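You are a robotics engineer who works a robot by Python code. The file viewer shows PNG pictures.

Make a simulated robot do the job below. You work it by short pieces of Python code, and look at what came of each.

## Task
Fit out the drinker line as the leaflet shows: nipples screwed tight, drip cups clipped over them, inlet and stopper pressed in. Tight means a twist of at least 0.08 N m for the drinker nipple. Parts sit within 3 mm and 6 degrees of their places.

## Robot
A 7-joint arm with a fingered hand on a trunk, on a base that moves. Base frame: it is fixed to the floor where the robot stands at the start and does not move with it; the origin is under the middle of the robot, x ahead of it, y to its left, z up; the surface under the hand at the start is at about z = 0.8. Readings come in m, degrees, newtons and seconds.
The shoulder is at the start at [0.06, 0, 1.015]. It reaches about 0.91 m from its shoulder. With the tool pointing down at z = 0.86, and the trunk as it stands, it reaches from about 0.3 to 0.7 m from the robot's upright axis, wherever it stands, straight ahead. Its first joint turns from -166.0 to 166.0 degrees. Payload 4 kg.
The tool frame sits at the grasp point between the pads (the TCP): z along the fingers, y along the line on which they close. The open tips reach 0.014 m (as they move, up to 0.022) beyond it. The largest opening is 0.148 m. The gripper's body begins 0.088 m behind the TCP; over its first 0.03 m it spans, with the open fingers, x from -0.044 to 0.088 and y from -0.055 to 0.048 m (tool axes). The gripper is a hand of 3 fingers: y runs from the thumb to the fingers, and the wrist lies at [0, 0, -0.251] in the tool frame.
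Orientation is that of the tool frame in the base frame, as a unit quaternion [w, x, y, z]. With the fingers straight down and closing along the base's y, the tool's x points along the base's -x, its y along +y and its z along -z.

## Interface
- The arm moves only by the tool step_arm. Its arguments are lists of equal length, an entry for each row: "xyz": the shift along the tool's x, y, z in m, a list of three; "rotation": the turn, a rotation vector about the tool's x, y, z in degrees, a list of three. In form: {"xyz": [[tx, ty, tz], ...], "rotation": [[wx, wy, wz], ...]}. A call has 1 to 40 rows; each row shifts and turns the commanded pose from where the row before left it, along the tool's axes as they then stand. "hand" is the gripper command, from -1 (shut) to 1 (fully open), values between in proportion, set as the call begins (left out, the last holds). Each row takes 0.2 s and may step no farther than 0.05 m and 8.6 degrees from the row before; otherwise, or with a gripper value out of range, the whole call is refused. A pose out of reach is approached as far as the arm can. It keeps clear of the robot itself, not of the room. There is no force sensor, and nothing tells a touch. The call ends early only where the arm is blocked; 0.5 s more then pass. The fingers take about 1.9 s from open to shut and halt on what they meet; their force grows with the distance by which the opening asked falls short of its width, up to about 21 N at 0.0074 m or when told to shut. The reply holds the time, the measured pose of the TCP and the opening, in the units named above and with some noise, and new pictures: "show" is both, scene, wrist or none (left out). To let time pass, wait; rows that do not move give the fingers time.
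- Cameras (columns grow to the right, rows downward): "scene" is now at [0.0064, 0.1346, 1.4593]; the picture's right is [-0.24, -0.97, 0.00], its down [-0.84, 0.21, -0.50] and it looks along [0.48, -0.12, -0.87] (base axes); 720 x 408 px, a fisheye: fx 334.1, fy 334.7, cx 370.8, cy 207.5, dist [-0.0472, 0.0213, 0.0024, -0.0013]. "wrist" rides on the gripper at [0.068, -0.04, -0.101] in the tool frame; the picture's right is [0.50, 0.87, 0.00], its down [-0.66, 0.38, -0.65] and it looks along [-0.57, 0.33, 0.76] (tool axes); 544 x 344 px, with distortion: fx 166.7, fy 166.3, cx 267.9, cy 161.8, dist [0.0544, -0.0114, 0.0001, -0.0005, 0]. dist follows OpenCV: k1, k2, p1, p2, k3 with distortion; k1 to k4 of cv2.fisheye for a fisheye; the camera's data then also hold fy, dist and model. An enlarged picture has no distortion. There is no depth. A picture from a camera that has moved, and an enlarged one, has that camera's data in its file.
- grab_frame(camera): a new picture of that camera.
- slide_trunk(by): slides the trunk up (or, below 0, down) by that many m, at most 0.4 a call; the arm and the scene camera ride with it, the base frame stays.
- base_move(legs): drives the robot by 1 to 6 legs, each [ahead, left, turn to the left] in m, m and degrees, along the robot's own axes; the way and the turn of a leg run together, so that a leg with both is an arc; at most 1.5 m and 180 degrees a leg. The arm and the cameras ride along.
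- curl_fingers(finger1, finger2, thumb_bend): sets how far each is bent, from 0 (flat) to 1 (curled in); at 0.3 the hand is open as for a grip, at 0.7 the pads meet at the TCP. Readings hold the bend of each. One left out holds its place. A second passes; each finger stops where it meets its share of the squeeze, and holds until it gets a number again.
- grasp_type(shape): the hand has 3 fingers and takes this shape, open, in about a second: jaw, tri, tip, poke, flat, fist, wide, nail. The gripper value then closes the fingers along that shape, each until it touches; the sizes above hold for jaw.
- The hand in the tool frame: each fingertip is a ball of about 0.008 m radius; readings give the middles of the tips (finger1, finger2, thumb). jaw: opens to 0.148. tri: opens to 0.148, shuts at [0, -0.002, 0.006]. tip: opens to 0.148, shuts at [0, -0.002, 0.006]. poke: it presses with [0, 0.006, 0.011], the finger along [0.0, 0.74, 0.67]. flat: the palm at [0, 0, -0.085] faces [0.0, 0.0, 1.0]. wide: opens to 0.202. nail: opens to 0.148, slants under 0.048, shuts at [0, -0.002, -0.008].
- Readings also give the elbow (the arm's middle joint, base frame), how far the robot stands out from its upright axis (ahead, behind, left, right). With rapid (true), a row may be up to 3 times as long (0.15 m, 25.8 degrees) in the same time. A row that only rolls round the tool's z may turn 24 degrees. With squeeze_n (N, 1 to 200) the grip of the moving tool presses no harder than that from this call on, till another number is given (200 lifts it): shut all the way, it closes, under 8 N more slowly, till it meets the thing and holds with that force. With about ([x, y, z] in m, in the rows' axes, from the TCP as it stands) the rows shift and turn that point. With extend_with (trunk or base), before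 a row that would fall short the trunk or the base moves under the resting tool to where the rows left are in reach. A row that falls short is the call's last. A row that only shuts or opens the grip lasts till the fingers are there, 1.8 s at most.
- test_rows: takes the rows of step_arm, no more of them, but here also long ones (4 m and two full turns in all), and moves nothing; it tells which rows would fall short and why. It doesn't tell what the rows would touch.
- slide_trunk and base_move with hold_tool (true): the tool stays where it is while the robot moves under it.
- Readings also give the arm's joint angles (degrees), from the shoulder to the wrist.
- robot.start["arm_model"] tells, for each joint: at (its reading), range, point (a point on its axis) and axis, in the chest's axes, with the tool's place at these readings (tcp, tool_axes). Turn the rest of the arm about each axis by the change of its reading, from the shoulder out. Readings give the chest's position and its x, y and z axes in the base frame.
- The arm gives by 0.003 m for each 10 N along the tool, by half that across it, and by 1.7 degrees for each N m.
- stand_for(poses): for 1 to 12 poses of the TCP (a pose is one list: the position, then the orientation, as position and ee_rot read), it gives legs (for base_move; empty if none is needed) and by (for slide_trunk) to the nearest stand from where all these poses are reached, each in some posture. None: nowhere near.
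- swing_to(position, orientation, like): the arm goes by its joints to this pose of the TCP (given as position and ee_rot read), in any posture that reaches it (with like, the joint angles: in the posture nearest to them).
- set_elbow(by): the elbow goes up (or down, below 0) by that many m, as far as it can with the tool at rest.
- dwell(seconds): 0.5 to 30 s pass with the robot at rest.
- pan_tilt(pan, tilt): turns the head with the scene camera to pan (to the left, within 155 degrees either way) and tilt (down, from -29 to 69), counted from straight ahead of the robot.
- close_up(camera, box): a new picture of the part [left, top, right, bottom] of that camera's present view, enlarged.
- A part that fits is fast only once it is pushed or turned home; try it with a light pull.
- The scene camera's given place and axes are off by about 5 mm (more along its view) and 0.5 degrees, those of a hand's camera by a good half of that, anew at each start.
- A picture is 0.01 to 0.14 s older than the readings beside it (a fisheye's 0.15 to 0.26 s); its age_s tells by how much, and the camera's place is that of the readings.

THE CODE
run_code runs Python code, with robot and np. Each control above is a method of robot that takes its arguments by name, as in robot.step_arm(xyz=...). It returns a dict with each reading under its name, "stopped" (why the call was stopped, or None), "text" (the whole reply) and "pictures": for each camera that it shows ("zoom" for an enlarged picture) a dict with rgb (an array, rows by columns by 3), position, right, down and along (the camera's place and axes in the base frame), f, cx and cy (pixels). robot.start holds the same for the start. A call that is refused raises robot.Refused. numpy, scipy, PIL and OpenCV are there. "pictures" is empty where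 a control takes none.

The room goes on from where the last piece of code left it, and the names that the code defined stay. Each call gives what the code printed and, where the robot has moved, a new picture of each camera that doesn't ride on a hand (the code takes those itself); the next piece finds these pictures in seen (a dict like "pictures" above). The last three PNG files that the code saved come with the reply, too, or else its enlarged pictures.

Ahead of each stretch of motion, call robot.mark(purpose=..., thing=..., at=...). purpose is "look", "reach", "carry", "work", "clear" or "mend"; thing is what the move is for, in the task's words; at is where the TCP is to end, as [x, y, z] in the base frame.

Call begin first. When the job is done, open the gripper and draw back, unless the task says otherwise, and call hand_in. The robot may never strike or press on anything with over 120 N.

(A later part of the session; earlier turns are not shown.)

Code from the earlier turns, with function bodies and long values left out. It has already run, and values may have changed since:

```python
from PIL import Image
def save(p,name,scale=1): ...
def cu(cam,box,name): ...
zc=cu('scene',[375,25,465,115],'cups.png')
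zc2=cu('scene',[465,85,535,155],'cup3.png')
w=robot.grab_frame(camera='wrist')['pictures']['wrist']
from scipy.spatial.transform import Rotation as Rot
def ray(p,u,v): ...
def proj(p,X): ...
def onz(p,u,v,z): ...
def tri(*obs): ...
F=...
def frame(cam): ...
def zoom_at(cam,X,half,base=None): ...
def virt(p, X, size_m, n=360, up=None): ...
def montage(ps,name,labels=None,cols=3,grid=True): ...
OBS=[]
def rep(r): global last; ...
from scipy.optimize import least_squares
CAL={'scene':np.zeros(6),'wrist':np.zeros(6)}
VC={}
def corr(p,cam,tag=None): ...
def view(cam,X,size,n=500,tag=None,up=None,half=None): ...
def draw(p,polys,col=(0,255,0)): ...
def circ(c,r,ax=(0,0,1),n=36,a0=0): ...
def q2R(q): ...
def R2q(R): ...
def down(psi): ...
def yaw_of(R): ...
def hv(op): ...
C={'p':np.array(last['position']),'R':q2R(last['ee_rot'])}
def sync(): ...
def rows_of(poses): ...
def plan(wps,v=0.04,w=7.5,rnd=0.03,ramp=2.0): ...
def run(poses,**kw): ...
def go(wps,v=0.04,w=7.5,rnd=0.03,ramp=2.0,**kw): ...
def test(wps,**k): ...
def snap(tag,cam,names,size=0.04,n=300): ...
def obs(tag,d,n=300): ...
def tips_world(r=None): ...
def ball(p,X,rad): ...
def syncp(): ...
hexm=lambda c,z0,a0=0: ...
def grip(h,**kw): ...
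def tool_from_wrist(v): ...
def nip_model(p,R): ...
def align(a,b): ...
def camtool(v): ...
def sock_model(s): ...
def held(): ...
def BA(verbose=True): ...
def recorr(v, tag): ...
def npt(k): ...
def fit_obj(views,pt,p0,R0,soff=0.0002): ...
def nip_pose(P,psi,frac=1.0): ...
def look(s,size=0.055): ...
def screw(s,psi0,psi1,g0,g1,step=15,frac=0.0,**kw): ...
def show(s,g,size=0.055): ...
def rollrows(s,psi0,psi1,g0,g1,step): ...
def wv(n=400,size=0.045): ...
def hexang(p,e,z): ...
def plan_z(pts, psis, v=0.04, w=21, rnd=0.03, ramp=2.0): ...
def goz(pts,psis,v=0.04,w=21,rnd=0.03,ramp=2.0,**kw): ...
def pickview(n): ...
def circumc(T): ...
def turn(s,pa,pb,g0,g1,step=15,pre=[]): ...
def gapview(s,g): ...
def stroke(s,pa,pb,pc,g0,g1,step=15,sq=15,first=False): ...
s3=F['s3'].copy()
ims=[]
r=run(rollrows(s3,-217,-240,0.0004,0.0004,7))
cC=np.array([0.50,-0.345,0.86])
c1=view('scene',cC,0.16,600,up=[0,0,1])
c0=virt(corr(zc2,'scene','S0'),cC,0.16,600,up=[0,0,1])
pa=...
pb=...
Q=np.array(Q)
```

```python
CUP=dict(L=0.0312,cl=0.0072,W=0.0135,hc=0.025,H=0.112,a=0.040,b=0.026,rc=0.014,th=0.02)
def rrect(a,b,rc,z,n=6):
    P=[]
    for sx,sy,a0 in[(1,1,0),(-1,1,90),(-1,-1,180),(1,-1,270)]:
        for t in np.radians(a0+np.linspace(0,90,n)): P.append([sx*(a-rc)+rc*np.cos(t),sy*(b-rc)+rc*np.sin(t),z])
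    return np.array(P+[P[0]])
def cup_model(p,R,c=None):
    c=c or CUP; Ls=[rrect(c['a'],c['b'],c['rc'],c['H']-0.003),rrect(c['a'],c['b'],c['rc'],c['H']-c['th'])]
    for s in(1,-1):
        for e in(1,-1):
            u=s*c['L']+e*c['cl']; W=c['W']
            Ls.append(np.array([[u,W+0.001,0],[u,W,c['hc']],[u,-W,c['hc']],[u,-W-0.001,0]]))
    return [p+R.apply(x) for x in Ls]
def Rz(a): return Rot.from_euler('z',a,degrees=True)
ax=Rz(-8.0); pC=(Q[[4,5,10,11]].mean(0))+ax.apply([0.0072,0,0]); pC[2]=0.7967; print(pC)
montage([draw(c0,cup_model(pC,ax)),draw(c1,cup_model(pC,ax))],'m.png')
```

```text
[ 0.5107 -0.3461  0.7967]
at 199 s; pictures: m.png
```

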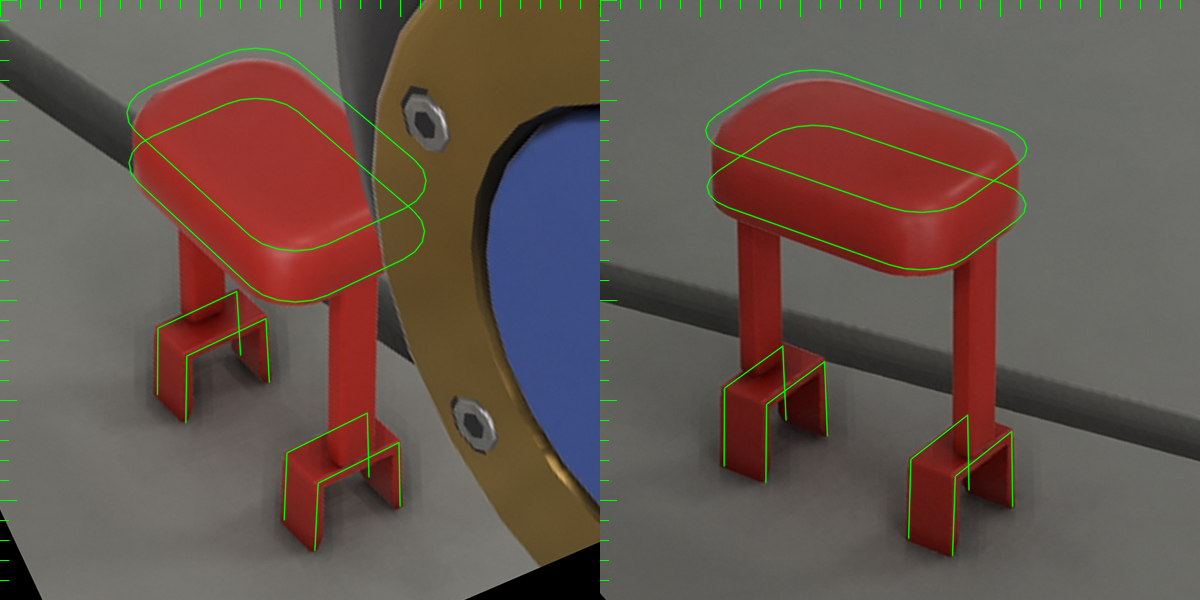

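```python
CUP.update(a=0.038,b=0.025,H=0.110,th=0.02,W=0.0138)
wf=frame('wrist'); save(wf,'w.png',2)
zc_=corr(zc,'scene','S0')
A=[onz(zc_,u,v,0.798) for u,v in [(176,628),(203,638),(297,678),(325,690),(355,650)]]; print(np.array(A))
print('B',[onz(zc_,u,v,0.798) for u,v in [(214,398),(355,410)]],onz(zc_,313,180,0.908),onz(zc_,293,435,0.908))
for st in ([0.62,-0.345,0.9],):
    pass
print(robot.stand_for(poses=[[0.84,-0.225,0.905]+R2q(down(-112)),[0.84,-0.225,0.93]+R2q(down(-112)),[0.446,0.421,0.95]+R2q(down(-90)),[0.446,0.421,1.04]+R2q(down(-90))])['text'])
print(last['text'])
```

```text
[[ 0.6971 -0.1235  0.798 ]
 [ 0.6879 -0.1338  0.798 ]
 [ 0.6535 -0.1678  0.798 ]
 [ 0.6434 -0.1778  0.798 ]
 [ 0.6643 -0.199   0.798 ]]
B [array([ 0.8491, -0.1871,  0.798 ]), array([ 0.824 , -0.2526,  0.798 ])] [ 0.8438 -0.2218  0.908 ] [ 0.6784 -0.1595  0.908 ]
legs: [[0.3, -0.375, 0.0]]
by: -0.1
clock: 199.3
position: [0.4458, 0.0835, 0.8968]
ee_rot: [0.001, 0.87, -0.493, -0.002]
opening: 0.0136
shape: jaw
bend: [0.66, 0.67, 0.66]
fingertips: [[0.016, 0.0038, 0.0064], [-0.0091, 0.0101, 0.0057], [0.0002, -0.0128, 0.005]]
joint angles: [1.0, 45.2, -64.7, 95.6, 43.5, 68.3, 72.5]
elbow: [0.3475, 0.377, 1.2423]
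joints allow a turn about the tool's z of: [110.0, -320.0]
trunk travel left (down, up): [-0.45, 0.14]
robot x, y, heading: [0.0438, 0.4182, 0.1]
stands out: [0.502, 0.304, 0.323, 0.394]
chest position: [0.0408, 0.4167, 1.0156]
chest axes: [[1.0, -0.0006, 0.0002], [0.0006, 1.0, -0.0005], [-0.0002, 0.0005, 1.0]]
head pan, tilt: [-13.9, 60.1]
at 199 s; pictures: scene, w.png
```

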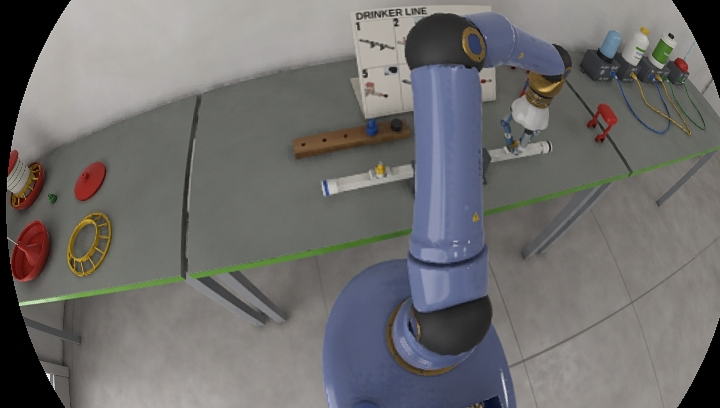

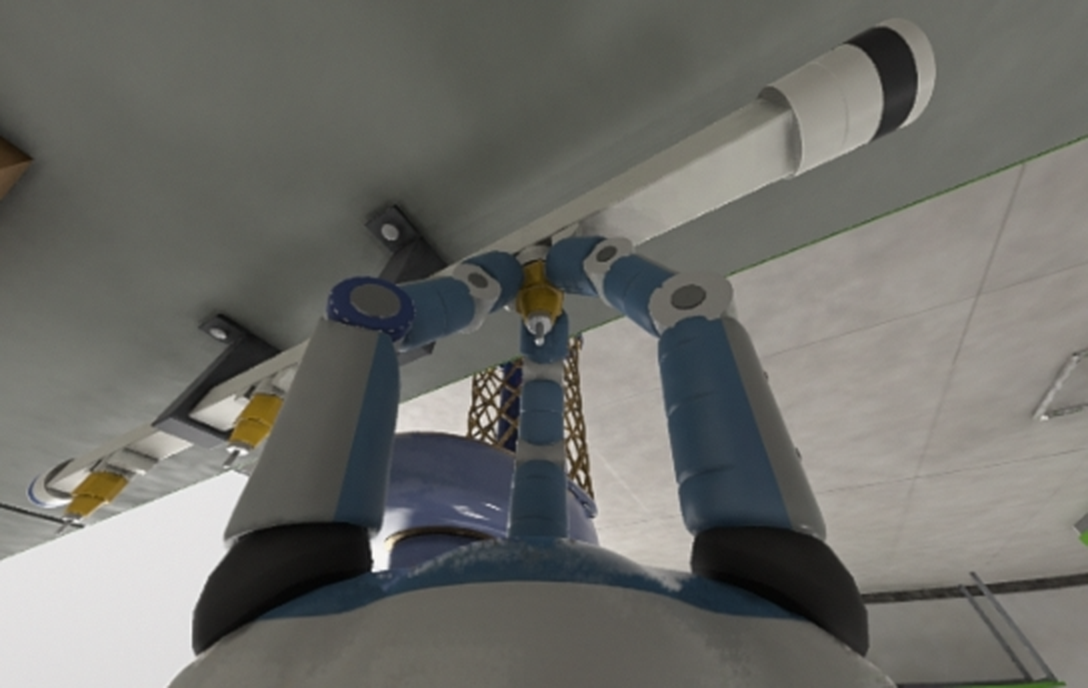

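```python
wz=cu('wrist',[180,160,320,290],'wz.png')
sf=corr(frame('scene'),'scene'); ch=np.array(last['chest position'])
for z in (0.6,0.7,0.75,0.8):
    P=np.array([onz(sf,u,v,z)[:2] for u,v in [(400,260),(360,274),(335,300),(323,350),(325,400),(505,370),(513,405)]])-ch[:2]
    A_=np.c_[2*P,np.ones(len(P))]; s=np.linalg.lstsq(A_,(P**2).sum(1),rcond=None)[0]
    print(z,'centre',s[:2],'r',np.sqrt(s[2]+s[0]**2+s[1]**2),'front',P[0])
```

```text
wz.png {'position': array([0.5145, 0.0457, 0.9963]), 'right': array([-0.4869, -0.8735,  0.0007]), 'down': array([-0.6596,  0.3681,  0.6554]), 'along': array([-0.5727,  0.3186, -0.7554]), 'f': 454.4, 'cx': 319.3, 'cy': 4.8, 'age_s': 0.042} (346, 544, 3)
0.6 centre [ 0.0319 -0.0164] r 0.26614478319130025 front [ 0.3006 -0.0314]
0.7 centre [0.0289 0.0004] r 0.23508802508429688 front [ 0.2662 -0.0129]
0.75 centre [0.0274 0.0088] r 0.21955964603079522 front [ 0.249  -0.0036]
0.8 centre [0.0258 0.0172] r 0.20403126697729354 front [0.2318 0.0056]
at 199 s; pictures: wz.png
```

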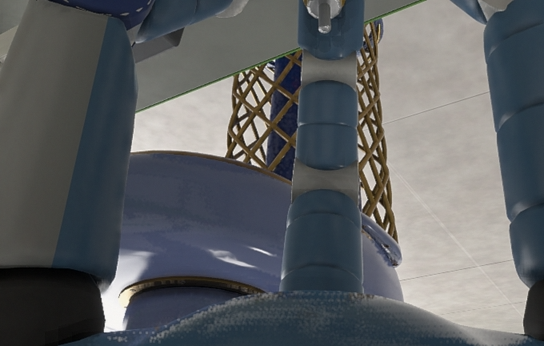

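```python
wzc=corr(wz,'wrist')
for z in (0.62,0.66,0.68,0.70,0.72,0.75):
    P=np.array([onz(wzc,u,v,z)[:2] for u,v in [(135,152),(200,154),(250,166),(290,182),(365,222),(400,255)]])-ch[:2]
    print(z,np.hypot(P[:,0]-0.028,P[:,1]))
for u,v in [(232,80),(226,155),(380,30),(396,235),(118,297)]:
    o,d=ray(wzc,u,v); t=((ch-o)[:2]@d[:2])/(d[:2]@d[:2]); X=o+t*d; print((u,v),X-[ch[0],ch[1],0],np.linalg.norm((X-ch)[:2]))
print('gold ring',[onz(sf,u,v,0.84)-[ch[0],ch[1],0] for u,v in [(388,335),(410,297),(430,375)]])
wz2=cu('wrist',[185,205,255,290],'wz.png')
tb=cu('scene',[500,160,660,270],'tb.png')
```

```text
0.62 [0.1869 0.1025 0.1029 0.1649 0.3631 0.5443]
0.66 [0.1465 0.0579 0.0324 0.1    0.2826 0.4423]
0.68 [0.137  0.059  0.0146 0.0765 0.2458 0.3932]
0.7 [0.137  0.0781 0.0446 0.0684 0.2129 0.3461]
0.72 [0.1466 0.1058 0.0799 0.0805 0.1862 0.3021]
0.75 [0.175  0.1533 0.1338 0.1214 0.1638 0.2453]
(232, 80) [0.0347 0.0372 0.5189] 0.05085605118984808
(226, 155) [0.0267 0.0297 0.652 ] 0.0399869531655483
(380, 30) [-0.0641 -0.1924  0.4284] 0.2028124195948023
(396, 235) [-0.064  -0.1761  0.7696] 0.18736876673828673
(118, 297) [0.0982 0.0813 0.8391] 0.1275272122299765
gold ring [array([0.0792, 0.0741, 0.84  ]), array([0.14  , 0.0149, 0.84  ]), array([-0.016 ,  0.0197,  0.84  ])]
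wz.png {'position': array([0.5145, 0.0457, 0.9963]), 'right': array([-0.4869, -0.8735,  0.0007]), 'down': array([-0.6596,  0.3681,  0.6554]), 'along': array([-0.5727,  0.3186, -0.7554]), 'f': 698.5, 'cx': 469.0, 'cy': -178.6, 'age_s': 0.042} (346, 544, 3)
tb.png {'position': array([0.0466, 0.552 , 1.4597]), 'right': array([-0.2407, -0.9706,  0.0004]), 'down': array([-0.841 ,  0.2084, -0.4993]), 'along': array([ 0.4846, -0.1206, -0.8664]), 'f': 857.7, 'cx': -351.9, 'cy': 331.5, 'age_s': 0.183} (720, 720, 3)
at 199 s; pictures: wz.png, tb.png
```

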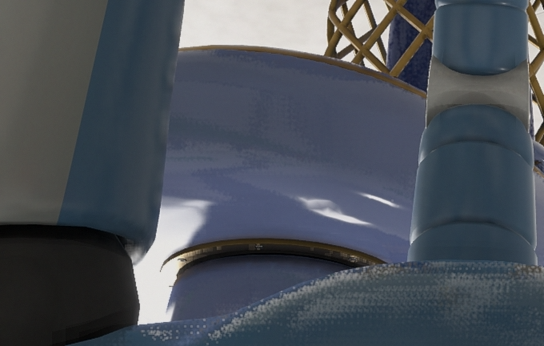

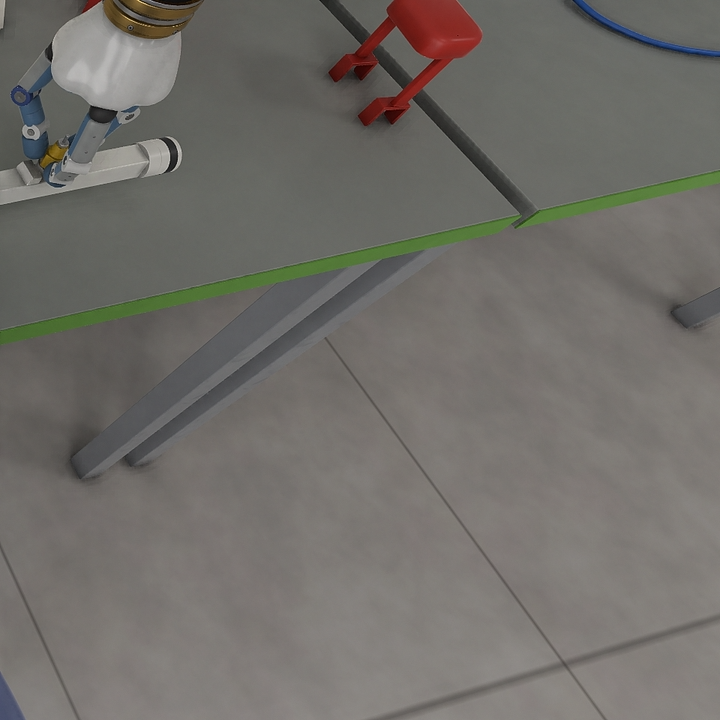

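```python
wz2c=corr(wz2,'wrist')
for z in (0.72,0.75,0.78,0.80,0.82):
    P=np.array([onz(wz2c,u,v,z)[:2] for u,v in [(182,48),(230,46),(290,53),(350,67),(390,80),(425,96)]])-ch[:2]
    Ps=np.array([onz(sf,u,v,z)[:2] for u,v in [(400,260),(360,274),(335,300),(323,350),(325,400),(505,370),(513,405)]])-ch[:2]
    print(z,'wrist',np.round(P,3).tolist(),'\n    scene',np.round(Ps,3).tolist())
tbc=corr(tb,'scene'); print('leg feet',onz(tbc,88,478,0),onz(tbc,140,466,0),'edge top/bottom',onz(tbc,0,328,0.8),ray(tbc,0,345))
o,d=ray(tbc,0,345); print(o+d*(onz(tbc,0,328,0.8)[0]-o[0])/d[0])
b_=cu('scene',[315,250,525,408],'plat.png')
```

```text
0.72 wrist [[0.171, 0.039], [0.156, 0.007], [0.127, -0.026], [0.089, -0.053], [0.058, -0.069], [0.023, -0.079]] 
    scene [[0.259, -0.009], [0.248, 0.09], [0.2, 0.16], [0.092, 0.21], [-0.02, 0.231], [-0.069, -0.171], [-0.158, -0.165]]
0.75 wrist [[0.204, -0.005], [0.19, -0.034], [0.164, -0.063], [0.13, -0.087], [0.103, -0.102], [0.072, -0.111]] 
    scene [[0.249, -0.004], [0.238, 0.092], [0.192, 0.158], [0.088, 0.207], [-0.019, 0.227], [-0.066, -0.159], [-0.151, -0.153]]
0.78 wrist [[0.236, -0.05], [0.225, -0.075], [0.202, -0.101], [0.172, -0.122], [0.148, -0.134], [0.121, -0.143]] 
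    scene [[0.239, 0.002], [0.228, 0.093], [0.184, 0.157], [0.085, 0.203], [-0.018, 0.222], [-0.063, -0.146], [-0.145, -0.141]]
0.8 wrist [[0.258, -0.079], [0.248, -0.103], [0.227, -0.126], [0.2, -0.145], [0.178, -0.156], [0.153, -0.164]] 
    scene [[0.232, 0.006], [0.222, 0.094], [0.179, 0.156], [0.083, 0.201], [-0.018, 0.22], [-0.061, -0.138], [-0.14, -0.133]]
0.82 wrist [[0.28, -0.109], [0.27, -0.13], [0.252, -0.151], [0.228, -0.168], [0.208, -0.178], [0.186, -0.185]] 
    scene [[0.225, 0.009], [0.215, 0.095], [0.173, 0.155], [0.08, 0.199], [-0.017, 0.217], [-0.059, -0.13], [-0.136, -0.126]]
leg feet [ 0.3751 -0.3524  0.    ] [ 0.3735 -0.4546  0.    ] edge top/bottom [0.3402 0.1479 0.8   ] (array([0.0465, 0.544 , 1.457 ]), array([ 0.342 , -0.4784, -0.8088]))
[0.3402 0.1332 0.7625]
plat.png {'position': array([0.0466, 0.552 , 1.4597]), 'right': array([-0.2407, -0.9706,  0.0004]), 'down': array([-0.841 ,  0.2084, -0.4993]), 'along': array([ 0.4846, -0.1206, -0.8664]), 'f': 911.0, 'cx': 179.0, 'cy': -49.8, 'age_s': 0.183} (720, 720, 3)
at 199 s; pictures: plat.png
```

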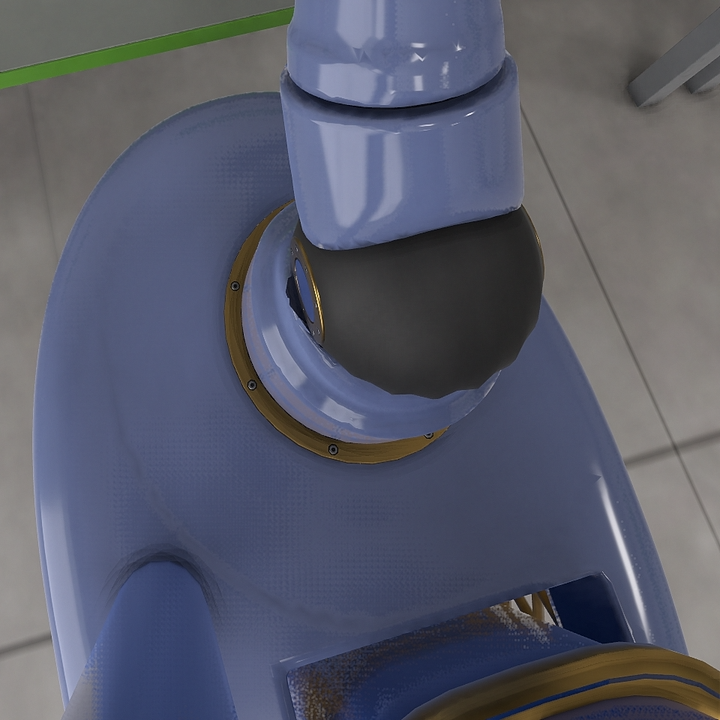

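```python
Image.fromarray(w['rgb'][0:60,260:380]).resize((960,480),Image.LANCZOS).save('b.png')
wc=corr(w,'wrist','W0')
for z in (0.05,0.2): print(z,[onz(wc,u,v,z)[:2] for u,v in [(288,2),(295,5),(305,10),(316,14),(330,12),(343,11),(347,3)]])
```

```text
0.05 [array([0.2474, 0.0151]), array([0.2384, 0.0526]), array([0.2274, 0.109 ]), array([0.2108, 0.1691]), array([0.1691, 0.2278]), array([0.1334, 0.2841]), array([0.1027, 0.2791])]
0.2 [array([0.2575, 0.0064]), array([0.2496, 0.0391]), array([0.24  , 0.0885]), array([0.2255, 0.1411]), array([0.189 , 0.1925]), array([0.1577, 0.2418]), array([0.1308, 0.2374])]
at 199 s; pictures: b.png
```

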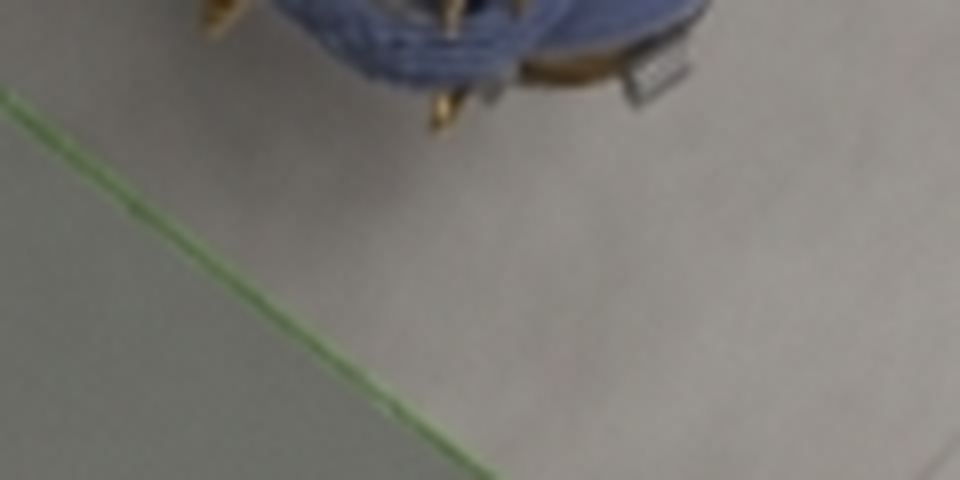

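```python
print('wall',onz(zc_,20,252,0.798),onz(zc_,700,155,0.798))
robot.mark(purpose='clear',thing='drinker nipple',at=[s3[0],s3[1],1.036])
r=grip(hv(0.04))
r=rep(robot.slide_trunk(by=0.14)); print(r['trunk travel left (down, up)'],r['chest position'],r['stands out'])
assert r['chest position'][2]>1.13
robot.mark(purpose='reach',thing='drip cup',at=[0.605,-0.35,1.036])
r=rep(robot.base_move(legs=[[0.158,-0.435,0]])); print(r['text'])
sync()
save(frame('wrist'),'w.png',2)
```

```text
wall [ 0.9868 -0.1215  0.798 ] [ 0.9844 -0.506   0.798 ]
t 200.6 stop None pos [0.4475, 0.0826, 0.8973] q [0.002, 0.869, -0.494, 0.001] open 0.0411 j [1.2, 45.3, -64.7, 95.1, 43.6, 68.5, 72.8]
   tips [[0.024, 0.013, 0.0059], [-0.0241, 0.0134, 0.0054], [0.0006, -0.0282, 0.0061]] [0.6, 0.59, 0.59]
t 202.8 stop None pos [0.4469, 0.0821, 1.0356] q [0.002, 0.869, -0.494, 0.0] open 0.041 j [1.0, 45.7, -65.2, 94.9, 44.0, 69.0, 72.5]
[-0.59, 0.0] [0.0415, 0.4175, 1.1537] [0.504, 0.304, 0.323, 0.402]
t 206.0 stop None pos [0.6033, -0.3592, 1.0373] q [0.002, 0.869, -0.494, 0.001] open 0.041 j [0.9, 45.6, -65.3, 94.9, 43.9, 69.0, 72.5]
clock: 206.0
position: [0.6033, -0.3592, 1.0373]
ee_rot: [0.002, 0.869, -0.494, 0.001]
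opening: 0.041
shape: jaw
bend: [0.6, 0.59, 0.59]
fingertips: [[0.024, 0.013, 0.0059], [-0.0242, 0.0142, 0.0051], [0.0006, -0.0282, 0.0061]]
joint angles: [0.9, 45.6, -65.3, 94.9, 43.9, 69.0, 72.5]
elbow: [0.5074, -0.0594, 1.3798]
trunk travel left (down, up): [-0.589, 0.001]
robot x, y, heading: [0.1928, -0.0251, -0.1]
stands out: [0.504, 0.339, 0.323, 0.402]
chest position: [0.1957, -0.0233, 1.154]
chest axes: [[1.0, 0.0, -0.0001], [0.0, 1.0, -0.0001], [0.0001, 0.0001, 1.0]]
head pan, tilt: [-13.9, 60.1]
at 206 s; pictures: scene, w.png
```

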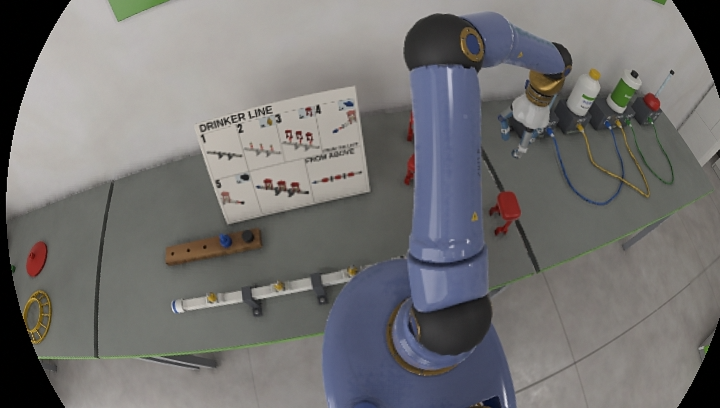

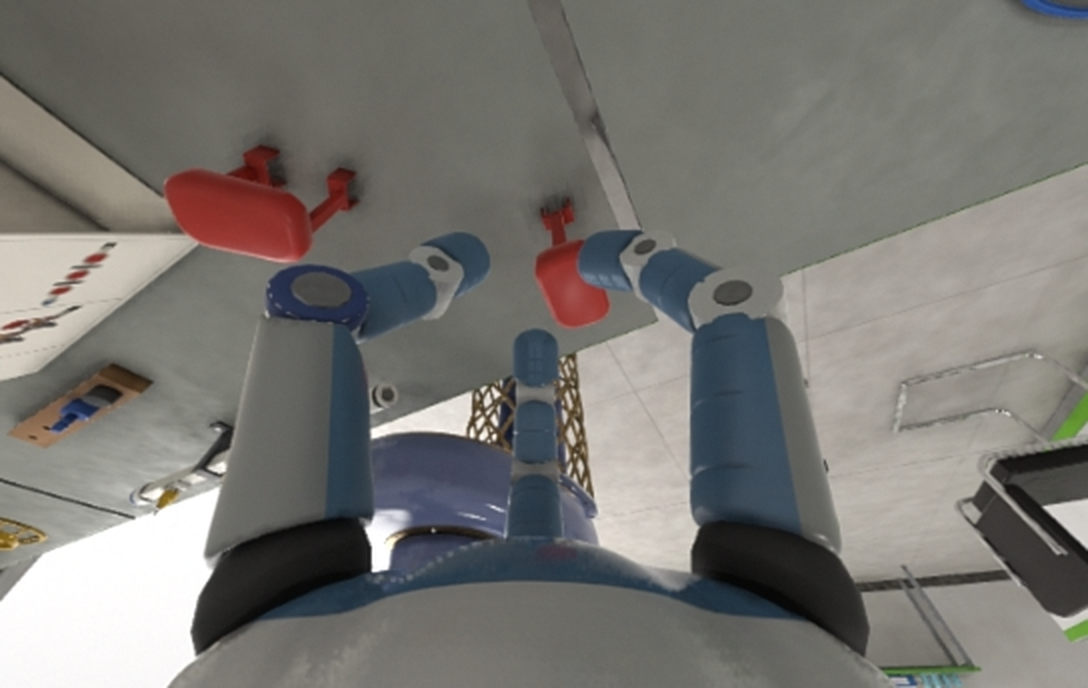

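```python
for k,s in (('t1','s1'),('t2','s2'),('t3','s3')): F[k]=F[s]+[0,0,0.0342]
snap('S4','scene',['t1','t2','t3','bL','bR','it','st'])
eR=np.array([0.4468,-0.043,0.860])
we=view('wrist',eR,0.06,400); wa=view('wrist',[0.6805,-0.161,0.85],0.17,400,up=[0,0,1]); wc_=view('wrist',[0.5107,-0.346,0.85],0.17,400)
pA=np.array([0.6805,-0.161,0.798])
montage([draw(we,[circ(eR,0.015,(0,1,0))]),draw(wa,cup_model(pA,Rz(45.3))),draw(wc_,cup_model(pC,Rz(-8)))],'m.png')
```

```text
at 206 s; pictures: snap_scene.png, m.png
```

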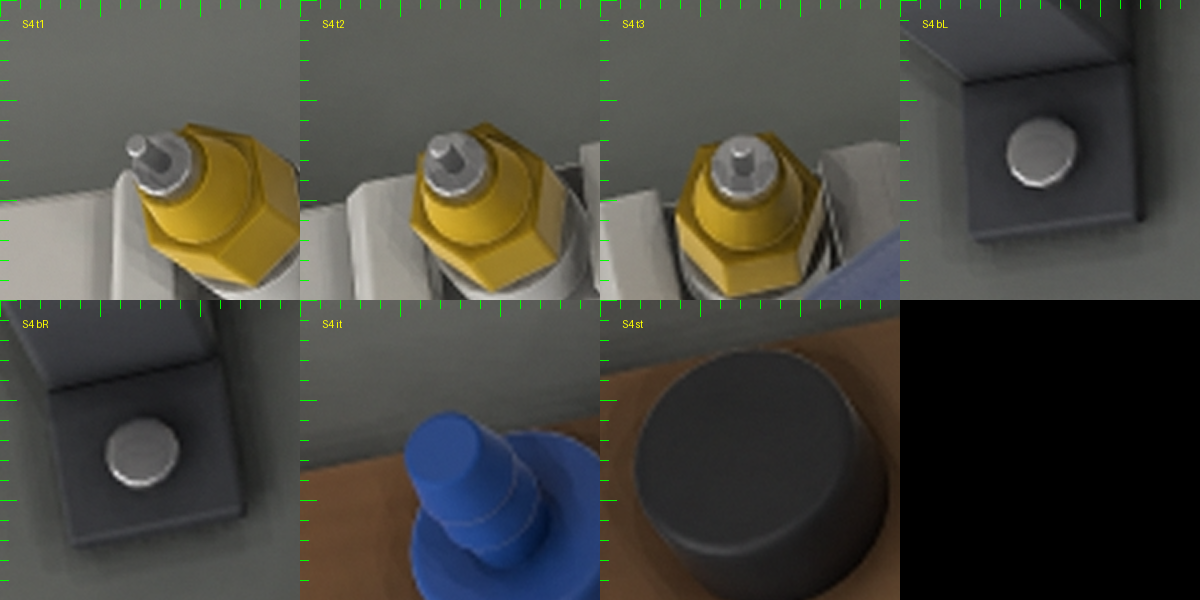

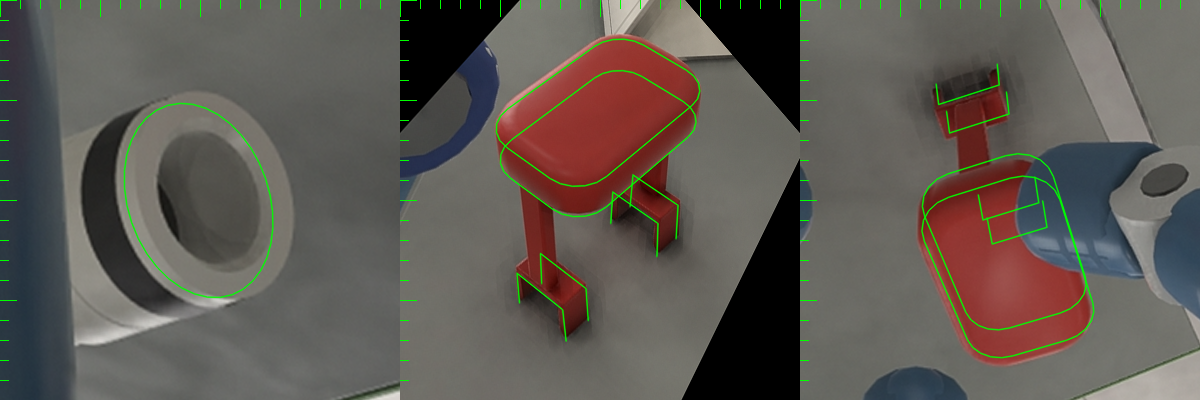

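```python
obs('S4',dict(t1=(135,146),t2=(439,149),t3=(743,152),bL=(1041,150),bR=(142,451),it=(444,448),st=(746,452)))
import inspect
def BA(verbose=True):
    keys=sorted({o['k'] for o in OBS}); tags=sorted({o['tag'] for o in OBS})
    def unpack(x):
        c={'scene':x[:6],'wrist':x[6:12]}
        P={k:x[12+3*i:15+3*i] for i,k in enumerate(keys)}; b=12+3*len(keys)
        T={t:x[b+6*i:b+6*i+6] for i,t in enumerate(tags)}
        return c,P,T
    def res(x,raw=False):
        c,P,T=unpack(x); out=[]; rw=[]
        Rc={t:None for t in tags}
        for o in OBS:
            cc=c[o['cam']]+T[o['tag']]
            if Rc[o['tag']] is None: Rc[o['tag']]=Rot.from_rotvec(cc[3:]).as_matrix()
            org=o['o']+o['R']@cc[:3]; d=o['R']@Rc[o['tag']]@o['d']; d/=np.linalg.norm(d)
            e=P[o['k']]-org; L=e@d; e=e-L*d
            out+=list(e/(0.0001+0.0002*L)); rw.append(np.linalg.norm(e))
        if raw: return rw
        out+=list(c['scene'][:3]/np.array([0.004,0.004,0.007]))+list(c['scene'][3:]/0.007)+list(c['wrist'][:3]/np.array([0.0025,0.0025,0.004]))+list(c['wrist'][3:]/0.004)
        for t in tags:
            ps,rs=(0.0008,0.002) if t[0]=='W' else (0.0005,0.0007)
            out+=list(T[t][:3]/ps)+list(T[t][3:]/rs)
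        for k in keys: out+=list((P[k]-F[k])/0.1)
        for x_,y_ in (('s1','s2'),('s2','s3'),('bL','bR'),('n1','n3')): out.append((P[x_][2]-P[y_][2])/0.0001)
        for i in '123': out+=list((P['t'+i]-P['s'+i]-[0,0,0.0342])/0.0003)
        return np.array(out)
    x0=np.concatenate([CAL['scene'],CAL['wrist']]+[F[k] for k in keys]+[VC.get(t,np.zeros(6)) for t in tags])
    s=least_squares(res,x0,x_scale=0.001)
    c,P,T=unpack(s.x); cov=np.linalg.inv(s.jac.T@s.jac); sd=np.sqrt(np.diag(cov)); cs,Ps,Ts=unpack(sd)
    CAL.update(c); F.update(P); VC.update(T)
    if verbose:
        print('cost',s.cost,'n',len(OBS))
        for k in c: print(k,c[k][:3]*1000,np.degrees(c[k][3:]),'sd',cs[k][:3]*1000,np.degrees(cs[k][3:]))
        for k in keys: print(k,P[k],'sd',np.round(Ps[k]*1000,1))
        rw=res(s.x,True); print('worst',[(OBS[i]['tag'],OBS[i]['k'],float(round(rw[i]*1000,2))) for i in np.argsort(rw)[::-1][:5]])
        print({t:np.round(np.r_[T[t][:3]*1000,np.degrees(T[t][3:])],2).tolist() for t in tags})
BA()
zc_=corr(zc,'scene','S0'); ZT=F['bR'][2]-0.0065; print('table',ZT)
fB=np.array([onz(zc_,u,v,ZT) for u,v in [(214,398),(355,410)]]); print(fB)
aB=np.degrees(np.arctan2(*(fB[0]-fB[1])[[1,0]])); pB=fB.mean(0)+Rz(aB).apply([0,-0.0142,0]); print(pB,aB)
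vB=virt(zc_,pB+[0,0,0.055],0.17,600,up=[0,0,1]); montage([draw(vB,cup_model(pB,Rz(aB)))],'m.png')
```

```text
cost 21.989237412355298 n 57
scene [7.6338 0.9013 3.0851] [-0.1169  0.1945 -0.287 ] sd [1.2184 1.8555 2.4428] [0.1214 0.0654 0.0669]
wrist [ 1.0737  0.6491 -0.2664] [-0.2282 -0.1328 -0.0373] sd [0.8624 1.8625 2.2531] [0.1152 0.1018 0.1024]
bL [0.4156 0.3356 0.8084] sd [1.  0.9 2.8]
bR [0.4158 0.1658 0.8084] sd [1.  1.  2.8]
it [0.6152 0.3959 0.8658] sd [1.  1.  2.9]
n1 [0.6149 0.5757 0.8579] sd [1.  1.  2.9]
n2 [0.6149 0.5207 0.8579] sd [1.  1.  2.9]
n3 [0.615  0.4658 0.8579] sd [1.  1.  2.9]
s1 [0.4454 0.4206 0.8822] sd [0.9 0.9 2.8]
s2 [0.4456 0.2508 0.8822] sd [0.9 1.  2.8]
s3 [0.4457 0.0807 0.8821] sd [1.  1.  2.8]
st [0.6157 0.331  0.8392] sd [1.  1.  2.9]
t1 [0.4455 0.421  0.9166] sd [0.9 1.  2.8]
t2 [0.4456 0.251  0.9164] sd [0.9 1.  2.8]
t3 [0.4457 0.0807 0.9163] sd [1.  1.  2.8]
worst [('S4', 'st', 0.47), ('S4', 't1', 0.38), ('S2', 's3', 0.35), ('S2', 'bR', 0.32), ('S1', 's2', 0.28)]
{'S0': [-0.11, -0.13, -0.08, -0.01, -0.0, 0.01], 'S1': [-0.34, -0.05, 0.28, -0.01, -0.02, -0.03], 'S2': [0.14, 0.09, -0.16, 0.01, 0.01, 0.03], 'S3': [0.14, 0.06, -0.06, -0.0, 0.01, 0.01], 'S4': [0.29, 0.04, 0.03, 0.01, -0.0, -0.02], 'W0': [0.44, 0.23, 0.17, -0.07, -0.01, -0.03], 'W1': [-0.2, 0.39, -0.6, -0.02, -0.01, -0.07], 'W2': [0.52, -0.68, 0.04, 0.04, 0.03, 0.0], 'W3': [-0.65, 0.13, 0.38, -0.0, -0.05, 0.09]}
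table 0.8019090332211414
[[ 0.8464 -0.1863  0.8019]
 [ 0.8214 -0.2517  0.8019]]
[ 0.8472 -0.2241  0.8019] 69.12444771168398
at 206 s; pictures: m.png
```

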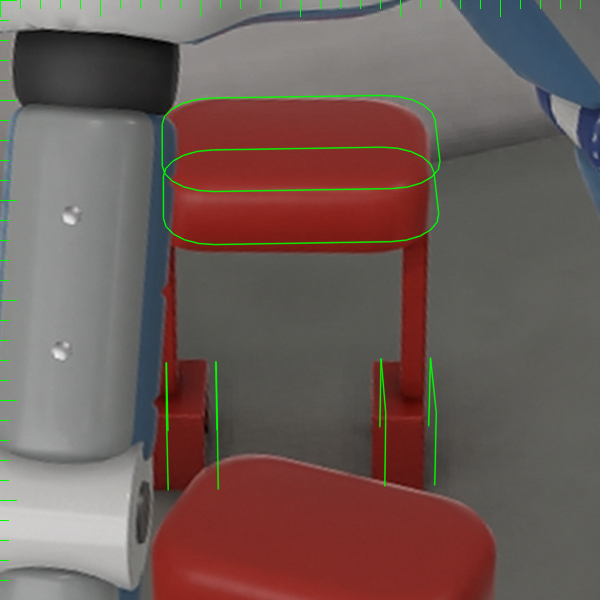

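```python
pB=np.array([0.8465,-0.221,0.802]); aB=69
def cup_tcp(p,psi,z=0.105,y0=0.0086): return np.array(p)+down(psi).apply([0,y0,0])+[0,0,z]
gB=cup_tcp(pB,aB-180)
psi0=yaw_of(C['R'])-360
poses=plan_z([gB+[-0.01,0,0.10],gB+[0,0,0.045]],[psi0,aB-180-3,aB-180],v=0.035,w=8.3)
xs,rs=rows_of(poses+[(gB,down(aB-180))]); print(robot.test_rows(xyz=xs,rotation=rs)['text'])
robot.mark(purpose='reach',thing='drip cup',at=gB.tolist())
r=run(poses,hand=hv(0.098)); print(r['fingertips'],r['chest position'])
a=view('wrist',pB+[0,0,0.075],0.15,600); b=view('scene',pB+[0,0,0.075],0.18,600,up=[0,0,1])
montage([draw(a,cup_model(pB,Rz(aB))),draw(b,cup_model(pB,Rz(aB)))],'m.png')
```

```text
every row is in reach
fingertips at the last pose, as now bent (base frame): [[0.875, -0.205, 0.9], [0.858, -0.25, 0.9], [0.828, -0.213, 0.9]]
t 210.3 stop None pos [0.8546, -0.2223, 0.9515] q [-0.001, 0.823, 0.568, 0.0] open 0.0963 j [6.8, 64.8, -30.2, 48.2, 28.6, 72.7, -9.1]
   err mm [ 0.1  1.8 -0.5] deg [0.09 0.06 0.22] yaw -110.8
[[0.0494, 0.0282, 0.0054], [-0.0489, 0.028, 0.0062], [-0.0004, -0.0569, 0.0062]] [0.197, -0.0239, 1.1542]
at 211 s; pictures: scene, m.png
```

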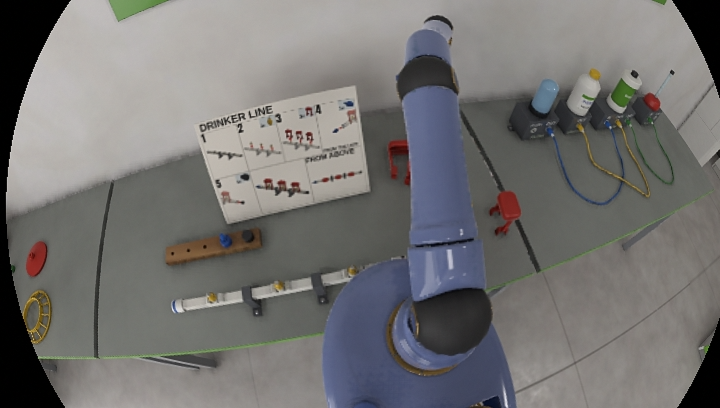

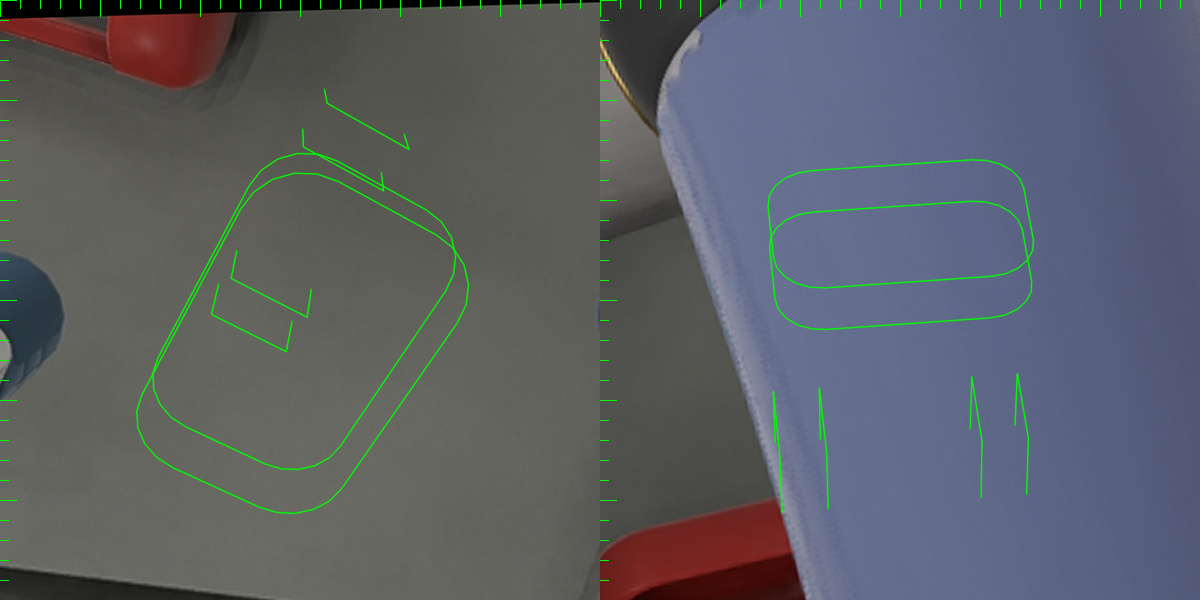

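```python
save(frame('wrist'),'w.png',2)
zz=cu('scene',[365,110,455,200],'cups.png')
print([ (np.round(p,3).tolist(),round(yaw_of(R),1)) for p,R in poses])
print(last['text'])
```

```text
cups.png {'position': array([0.2024, 0.1109, 1.5978]), 'right': array([-0.2402, -0.9707,  0.0001]), 'down': array([-0.8413,  0.2081, -0.4989]), 'along': array([ 0.4843, -0.1199, -0.8666]), 'f': 2514.1, 'cx': 46.5, 'cy': 776.1, 'age_s': 0.165} (720, 720, 3)
[([0.607, -0.357, 1.037], np.float64(122.8)), ([0.619, -0.35, 1.035], np.float64(128.9)), ([0.635, -0.342, 1.033], np.float64(137.1)), ([0.65, -0.333, 1.031], np.float64(145.2)), ([0.666, -0.324, 1.029], np.float64(153.4)), ([0.682, -0.315, 1.027], np.float64(161.5)), ([0.697, -0.306, 1.025], np.float64(169.6)), ([0.713, -0.298, 1.024], np.float64(177.8)), ([0.729, -0.289, 1.022], np.float64(-174.1)), ([0.745, -0.28, 1.02], np.float64(-165.9)), ([0.76, -0.271, 1.018], np.float64(-157.8)), ([0.776, -0.263, 1.016], np.float64(-149.6)), ([0.792, -0.254, 1.014], np.float64(-141.5)), ([0.807, -0.245, 1.012], np.float64(-133.3)), ([0.823, -0.236, 1.01], np.float64(-125.2)), ([0.838, -0.228, 1.006], np.float64(-117.4)), ([0.848, -0.224, 0.985], np.float64(-112.9)), ([0.853, -0.224, 0.96], np.float64(-111.5)), ([0.855, -0.224, 0.952], np.float64(-111.0))]
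clock: 210.3
position: [0.8546, -0.2223, 0.9515]
ee_rot: [-0.001, 0.823, 0.568, 0.0]
opening: 0.0963
shape: jaw
bend: [0.44, 0.44, 0.45]
fingertips: [[0.0494, 0.0282, 0.0054], [-0.0489, 0.028, 0.0062], [-0.0004, -0.0569, 0.0062]]
joint angles: [6.8, 64.8, -30.2, 48.2, 28.6, 72.7, -9.1]
elbow: [0.571, -0.0795, 1.2679]
joints allow a turn about the tool's z of: [190.0, -180.0]
trunk travel left (down, up): [-0.589, 0.001]
robot x, y, heading: [0.1927, -0.0248, -0.1]
stands out: [0.727, 0.339, 0.323, 0.314]
chest position: [0.197, -0.0239, 1.1542]
chest axes: [[1.0, 0.0, -0.0002], [0.0, 1.0, 0.0], [0.0002, 0.0, 1.0]]
head pan, tilt: [-13.9, 60.1]
at 211 s; pictures: w.png, cups.png
```

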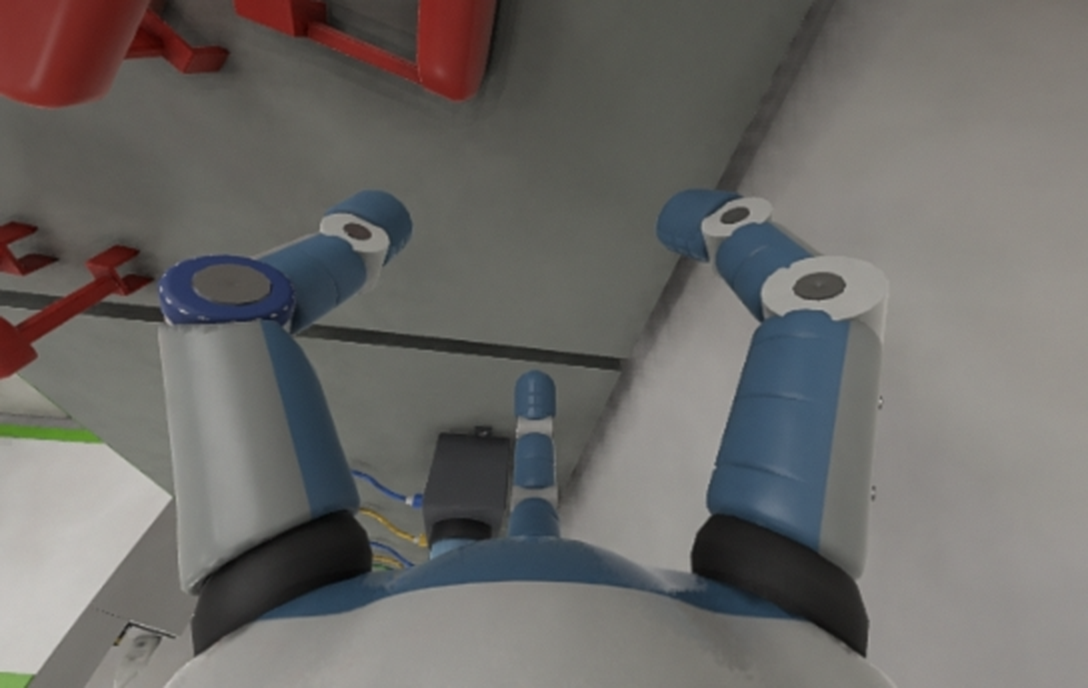

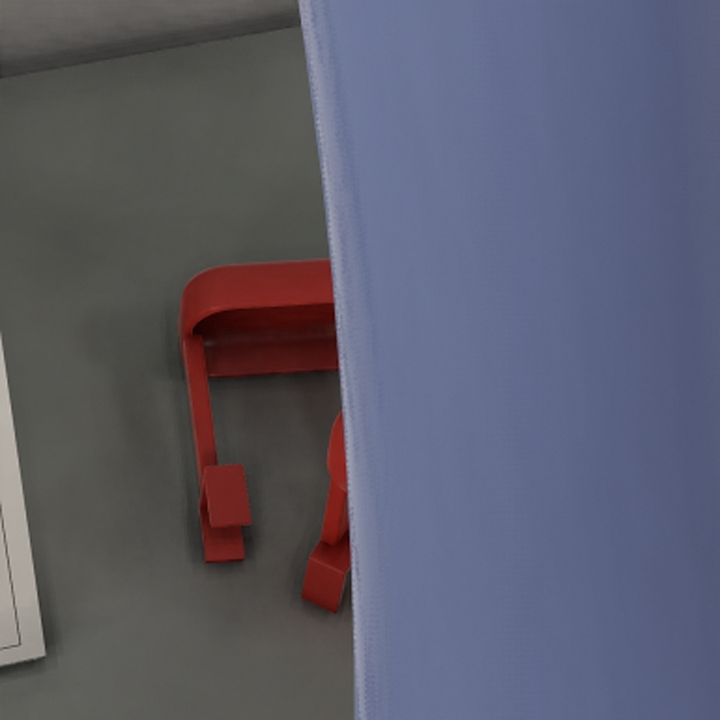

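```python
zzc=corr(zz,'scene')
print('foot on table',onz(zzc,206,561,ZT),onz(zzc,243,560,ZT),'upper foot',onz(zzc,211,526,ZT+0.028),onz(zzc,250,526,ZT+0.028))
print('rim low',onz(zzc,210,376,ZT+0.001),onz(zzc,336,370,ZT+0.001),'rim up',onz(zzc,230,309,ZT+0.05),onz(zzc,332,302,ZT+0.05))
wl=cu('wrist',[90,0,270,70],'wl.png')
pA=np.array([0.6805,-0.161,ZT])
b=view('scene',pA+[0,0,0.04],0.18,600,up=[0,0,1]); a=view('wrist',pA+[0.02,0,0.04],0.16,600)
montage([draw(a,cup_model(pA,Rz(45.3))),draw(b,cup_model(pA,Rz(45.3)))],'m.png')
```

```text
foot on table [ 0.7193 -0.0907  0.8019] [ 0.7164 -0.1046  0.8019] upper foot [ 0.7158 -0.0899  0.8299] [ 0.7124 -0.104   0.8299]
rim low [ 0.8046 -0.116   0.8029] [ 0.7958 -0.1659  0.8029] rim up [ 0.7967 -0.1186  0.8519] [ 0.791  -0.1574  0.8519]
wl.png {'position': array([ 0.8412, -0.1445,  1.0525]), 'right': array([0.9874, 0.1586, 0.0008]), 'down': array([ 0.1197, -0.7482,  0.6526]), 'along': array([ 0.1041, -0.6442, -0.7578]), 'f': 530.2, 'cx': 537.1, 'cy': 560.1, 'age_s': 0.024} (346, 544, 3)
at 211 s; pictures: wl.png, m.png
```

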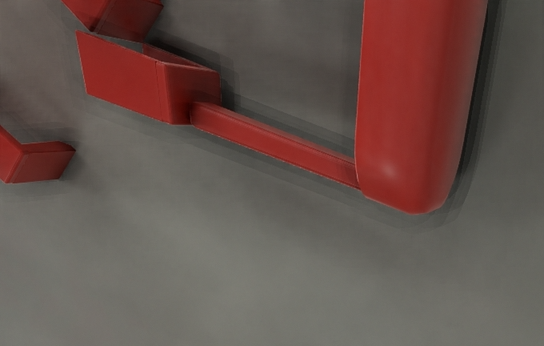

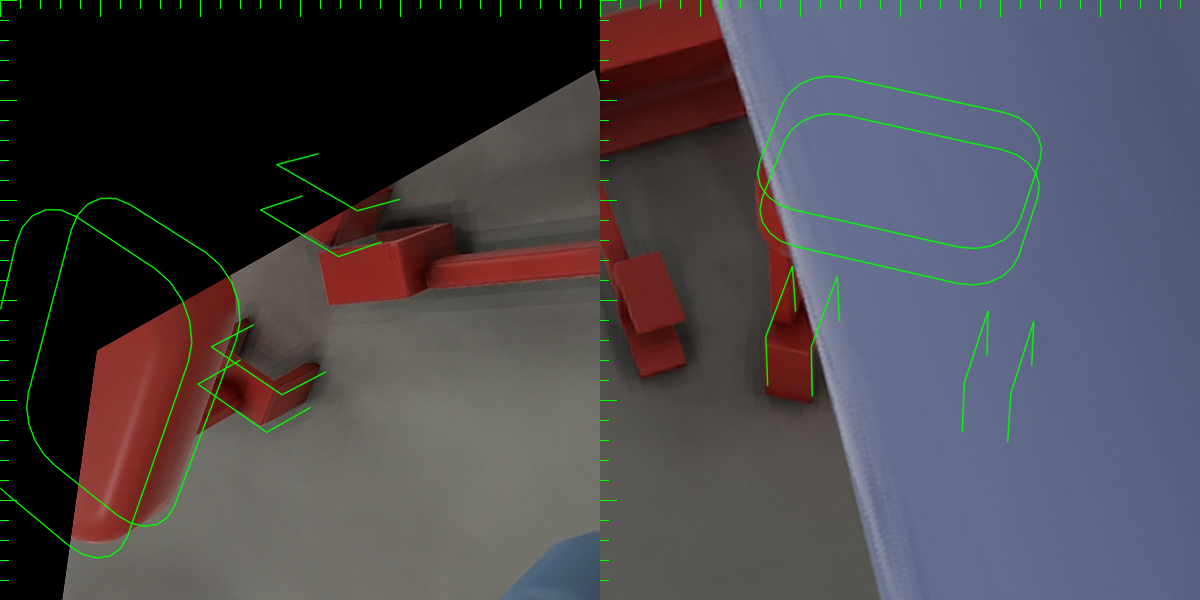

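```python
pA=np.array([0.6795,-0.160,ZT]); aA=45.3; psiA=aA-180
gA=cup_tcp(pA,psiA)
p=C['p'].copy()
poses=plan_z([(p+gA)/2*[1,1,0]+[0,0,0.975],gA+[0,0,0.06],gA+[0,0,0.042]],[-111,-123,psiA,psiA],v=0.03,w=8.3,rnd=0.04)
robot.mark(purpose='reach',thing='drip cup',at=gA.tolist())
r=run(poses)
def cupview(p,R,zc=0.07,s=0.15):
    a=view('wrist',p+R.apply([0,0,zc]),s,600); b=view('scene',p+R.apply([0,0,zc]),s+0.03,600,up=[0,0,1])
    montage([draw(a,cup_model(p,R)),draw(b,cup_model(p,R))],'m.png'); return a,b
a,b=cupview(pA,Rz(aA))
```

```text
t 213.8 stop None pos [0.6854, -0.1664, 0.948] q [-0.001, 0.922, 0.387, -0.001] open 0.0963 j [-11.8, 39.1, -39.6, 106.1, 33.4, 47.3, -0.7]
   err mm [-0.2 -0.4 -0.9] deg [0.06 0.15 0.24] yaw -134.5
at 214 s; pictures: scene, m.png
```

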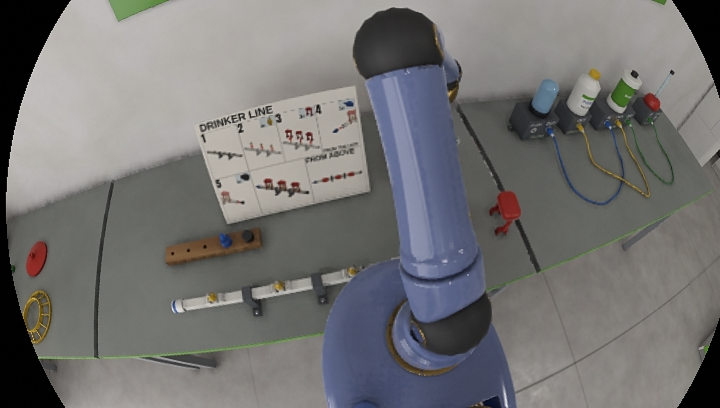

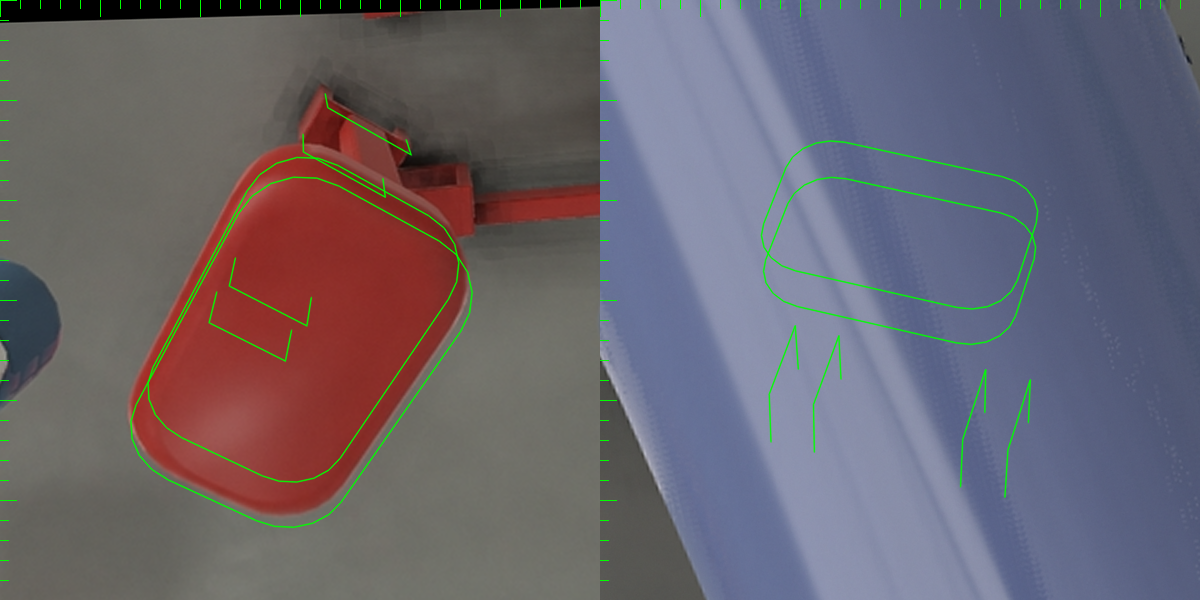

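```python
pA=np.array([0.6793,-0.1577,ZT]); gA=cup_tcp(pA,psiA,z=0.1045)
r=go([(gA,down(psiA))],v=0.015)
r=grip(-1,squeeze_n=15)
a,b=cupview(pA,Rz(aA))
```

```text
t 215.3 stop None pos [0.6852, -0.163, 0.9051] q [-0.002, 0.922, 0.387, -0.001] open 0.0963 j [-9.3, 43.5, -35.6, 106.8, 36.9, 42.1, -3.0]
   err mm [-0.2  0.7 -1.3] deg [0.17 0.19 0.24] yaw -134.5
t 217.4 stop None pos [0.6855, -0.1631, 0.9047] q [-0.001, 0.922, 0.387, -0.001] open 0.0622 j [-9.3, 43.5, -35.6, 106.7, 37.0, 42.1, -3.0]
   tips [[0.0254, 0.0209, 0.0044], [-0.0234, 0.0198, 0.0039], [0.0003, -0.0425, 0.0061]] [0.58, 0.59, 0.51]
at 217 s; pictures: scene, m.png
```

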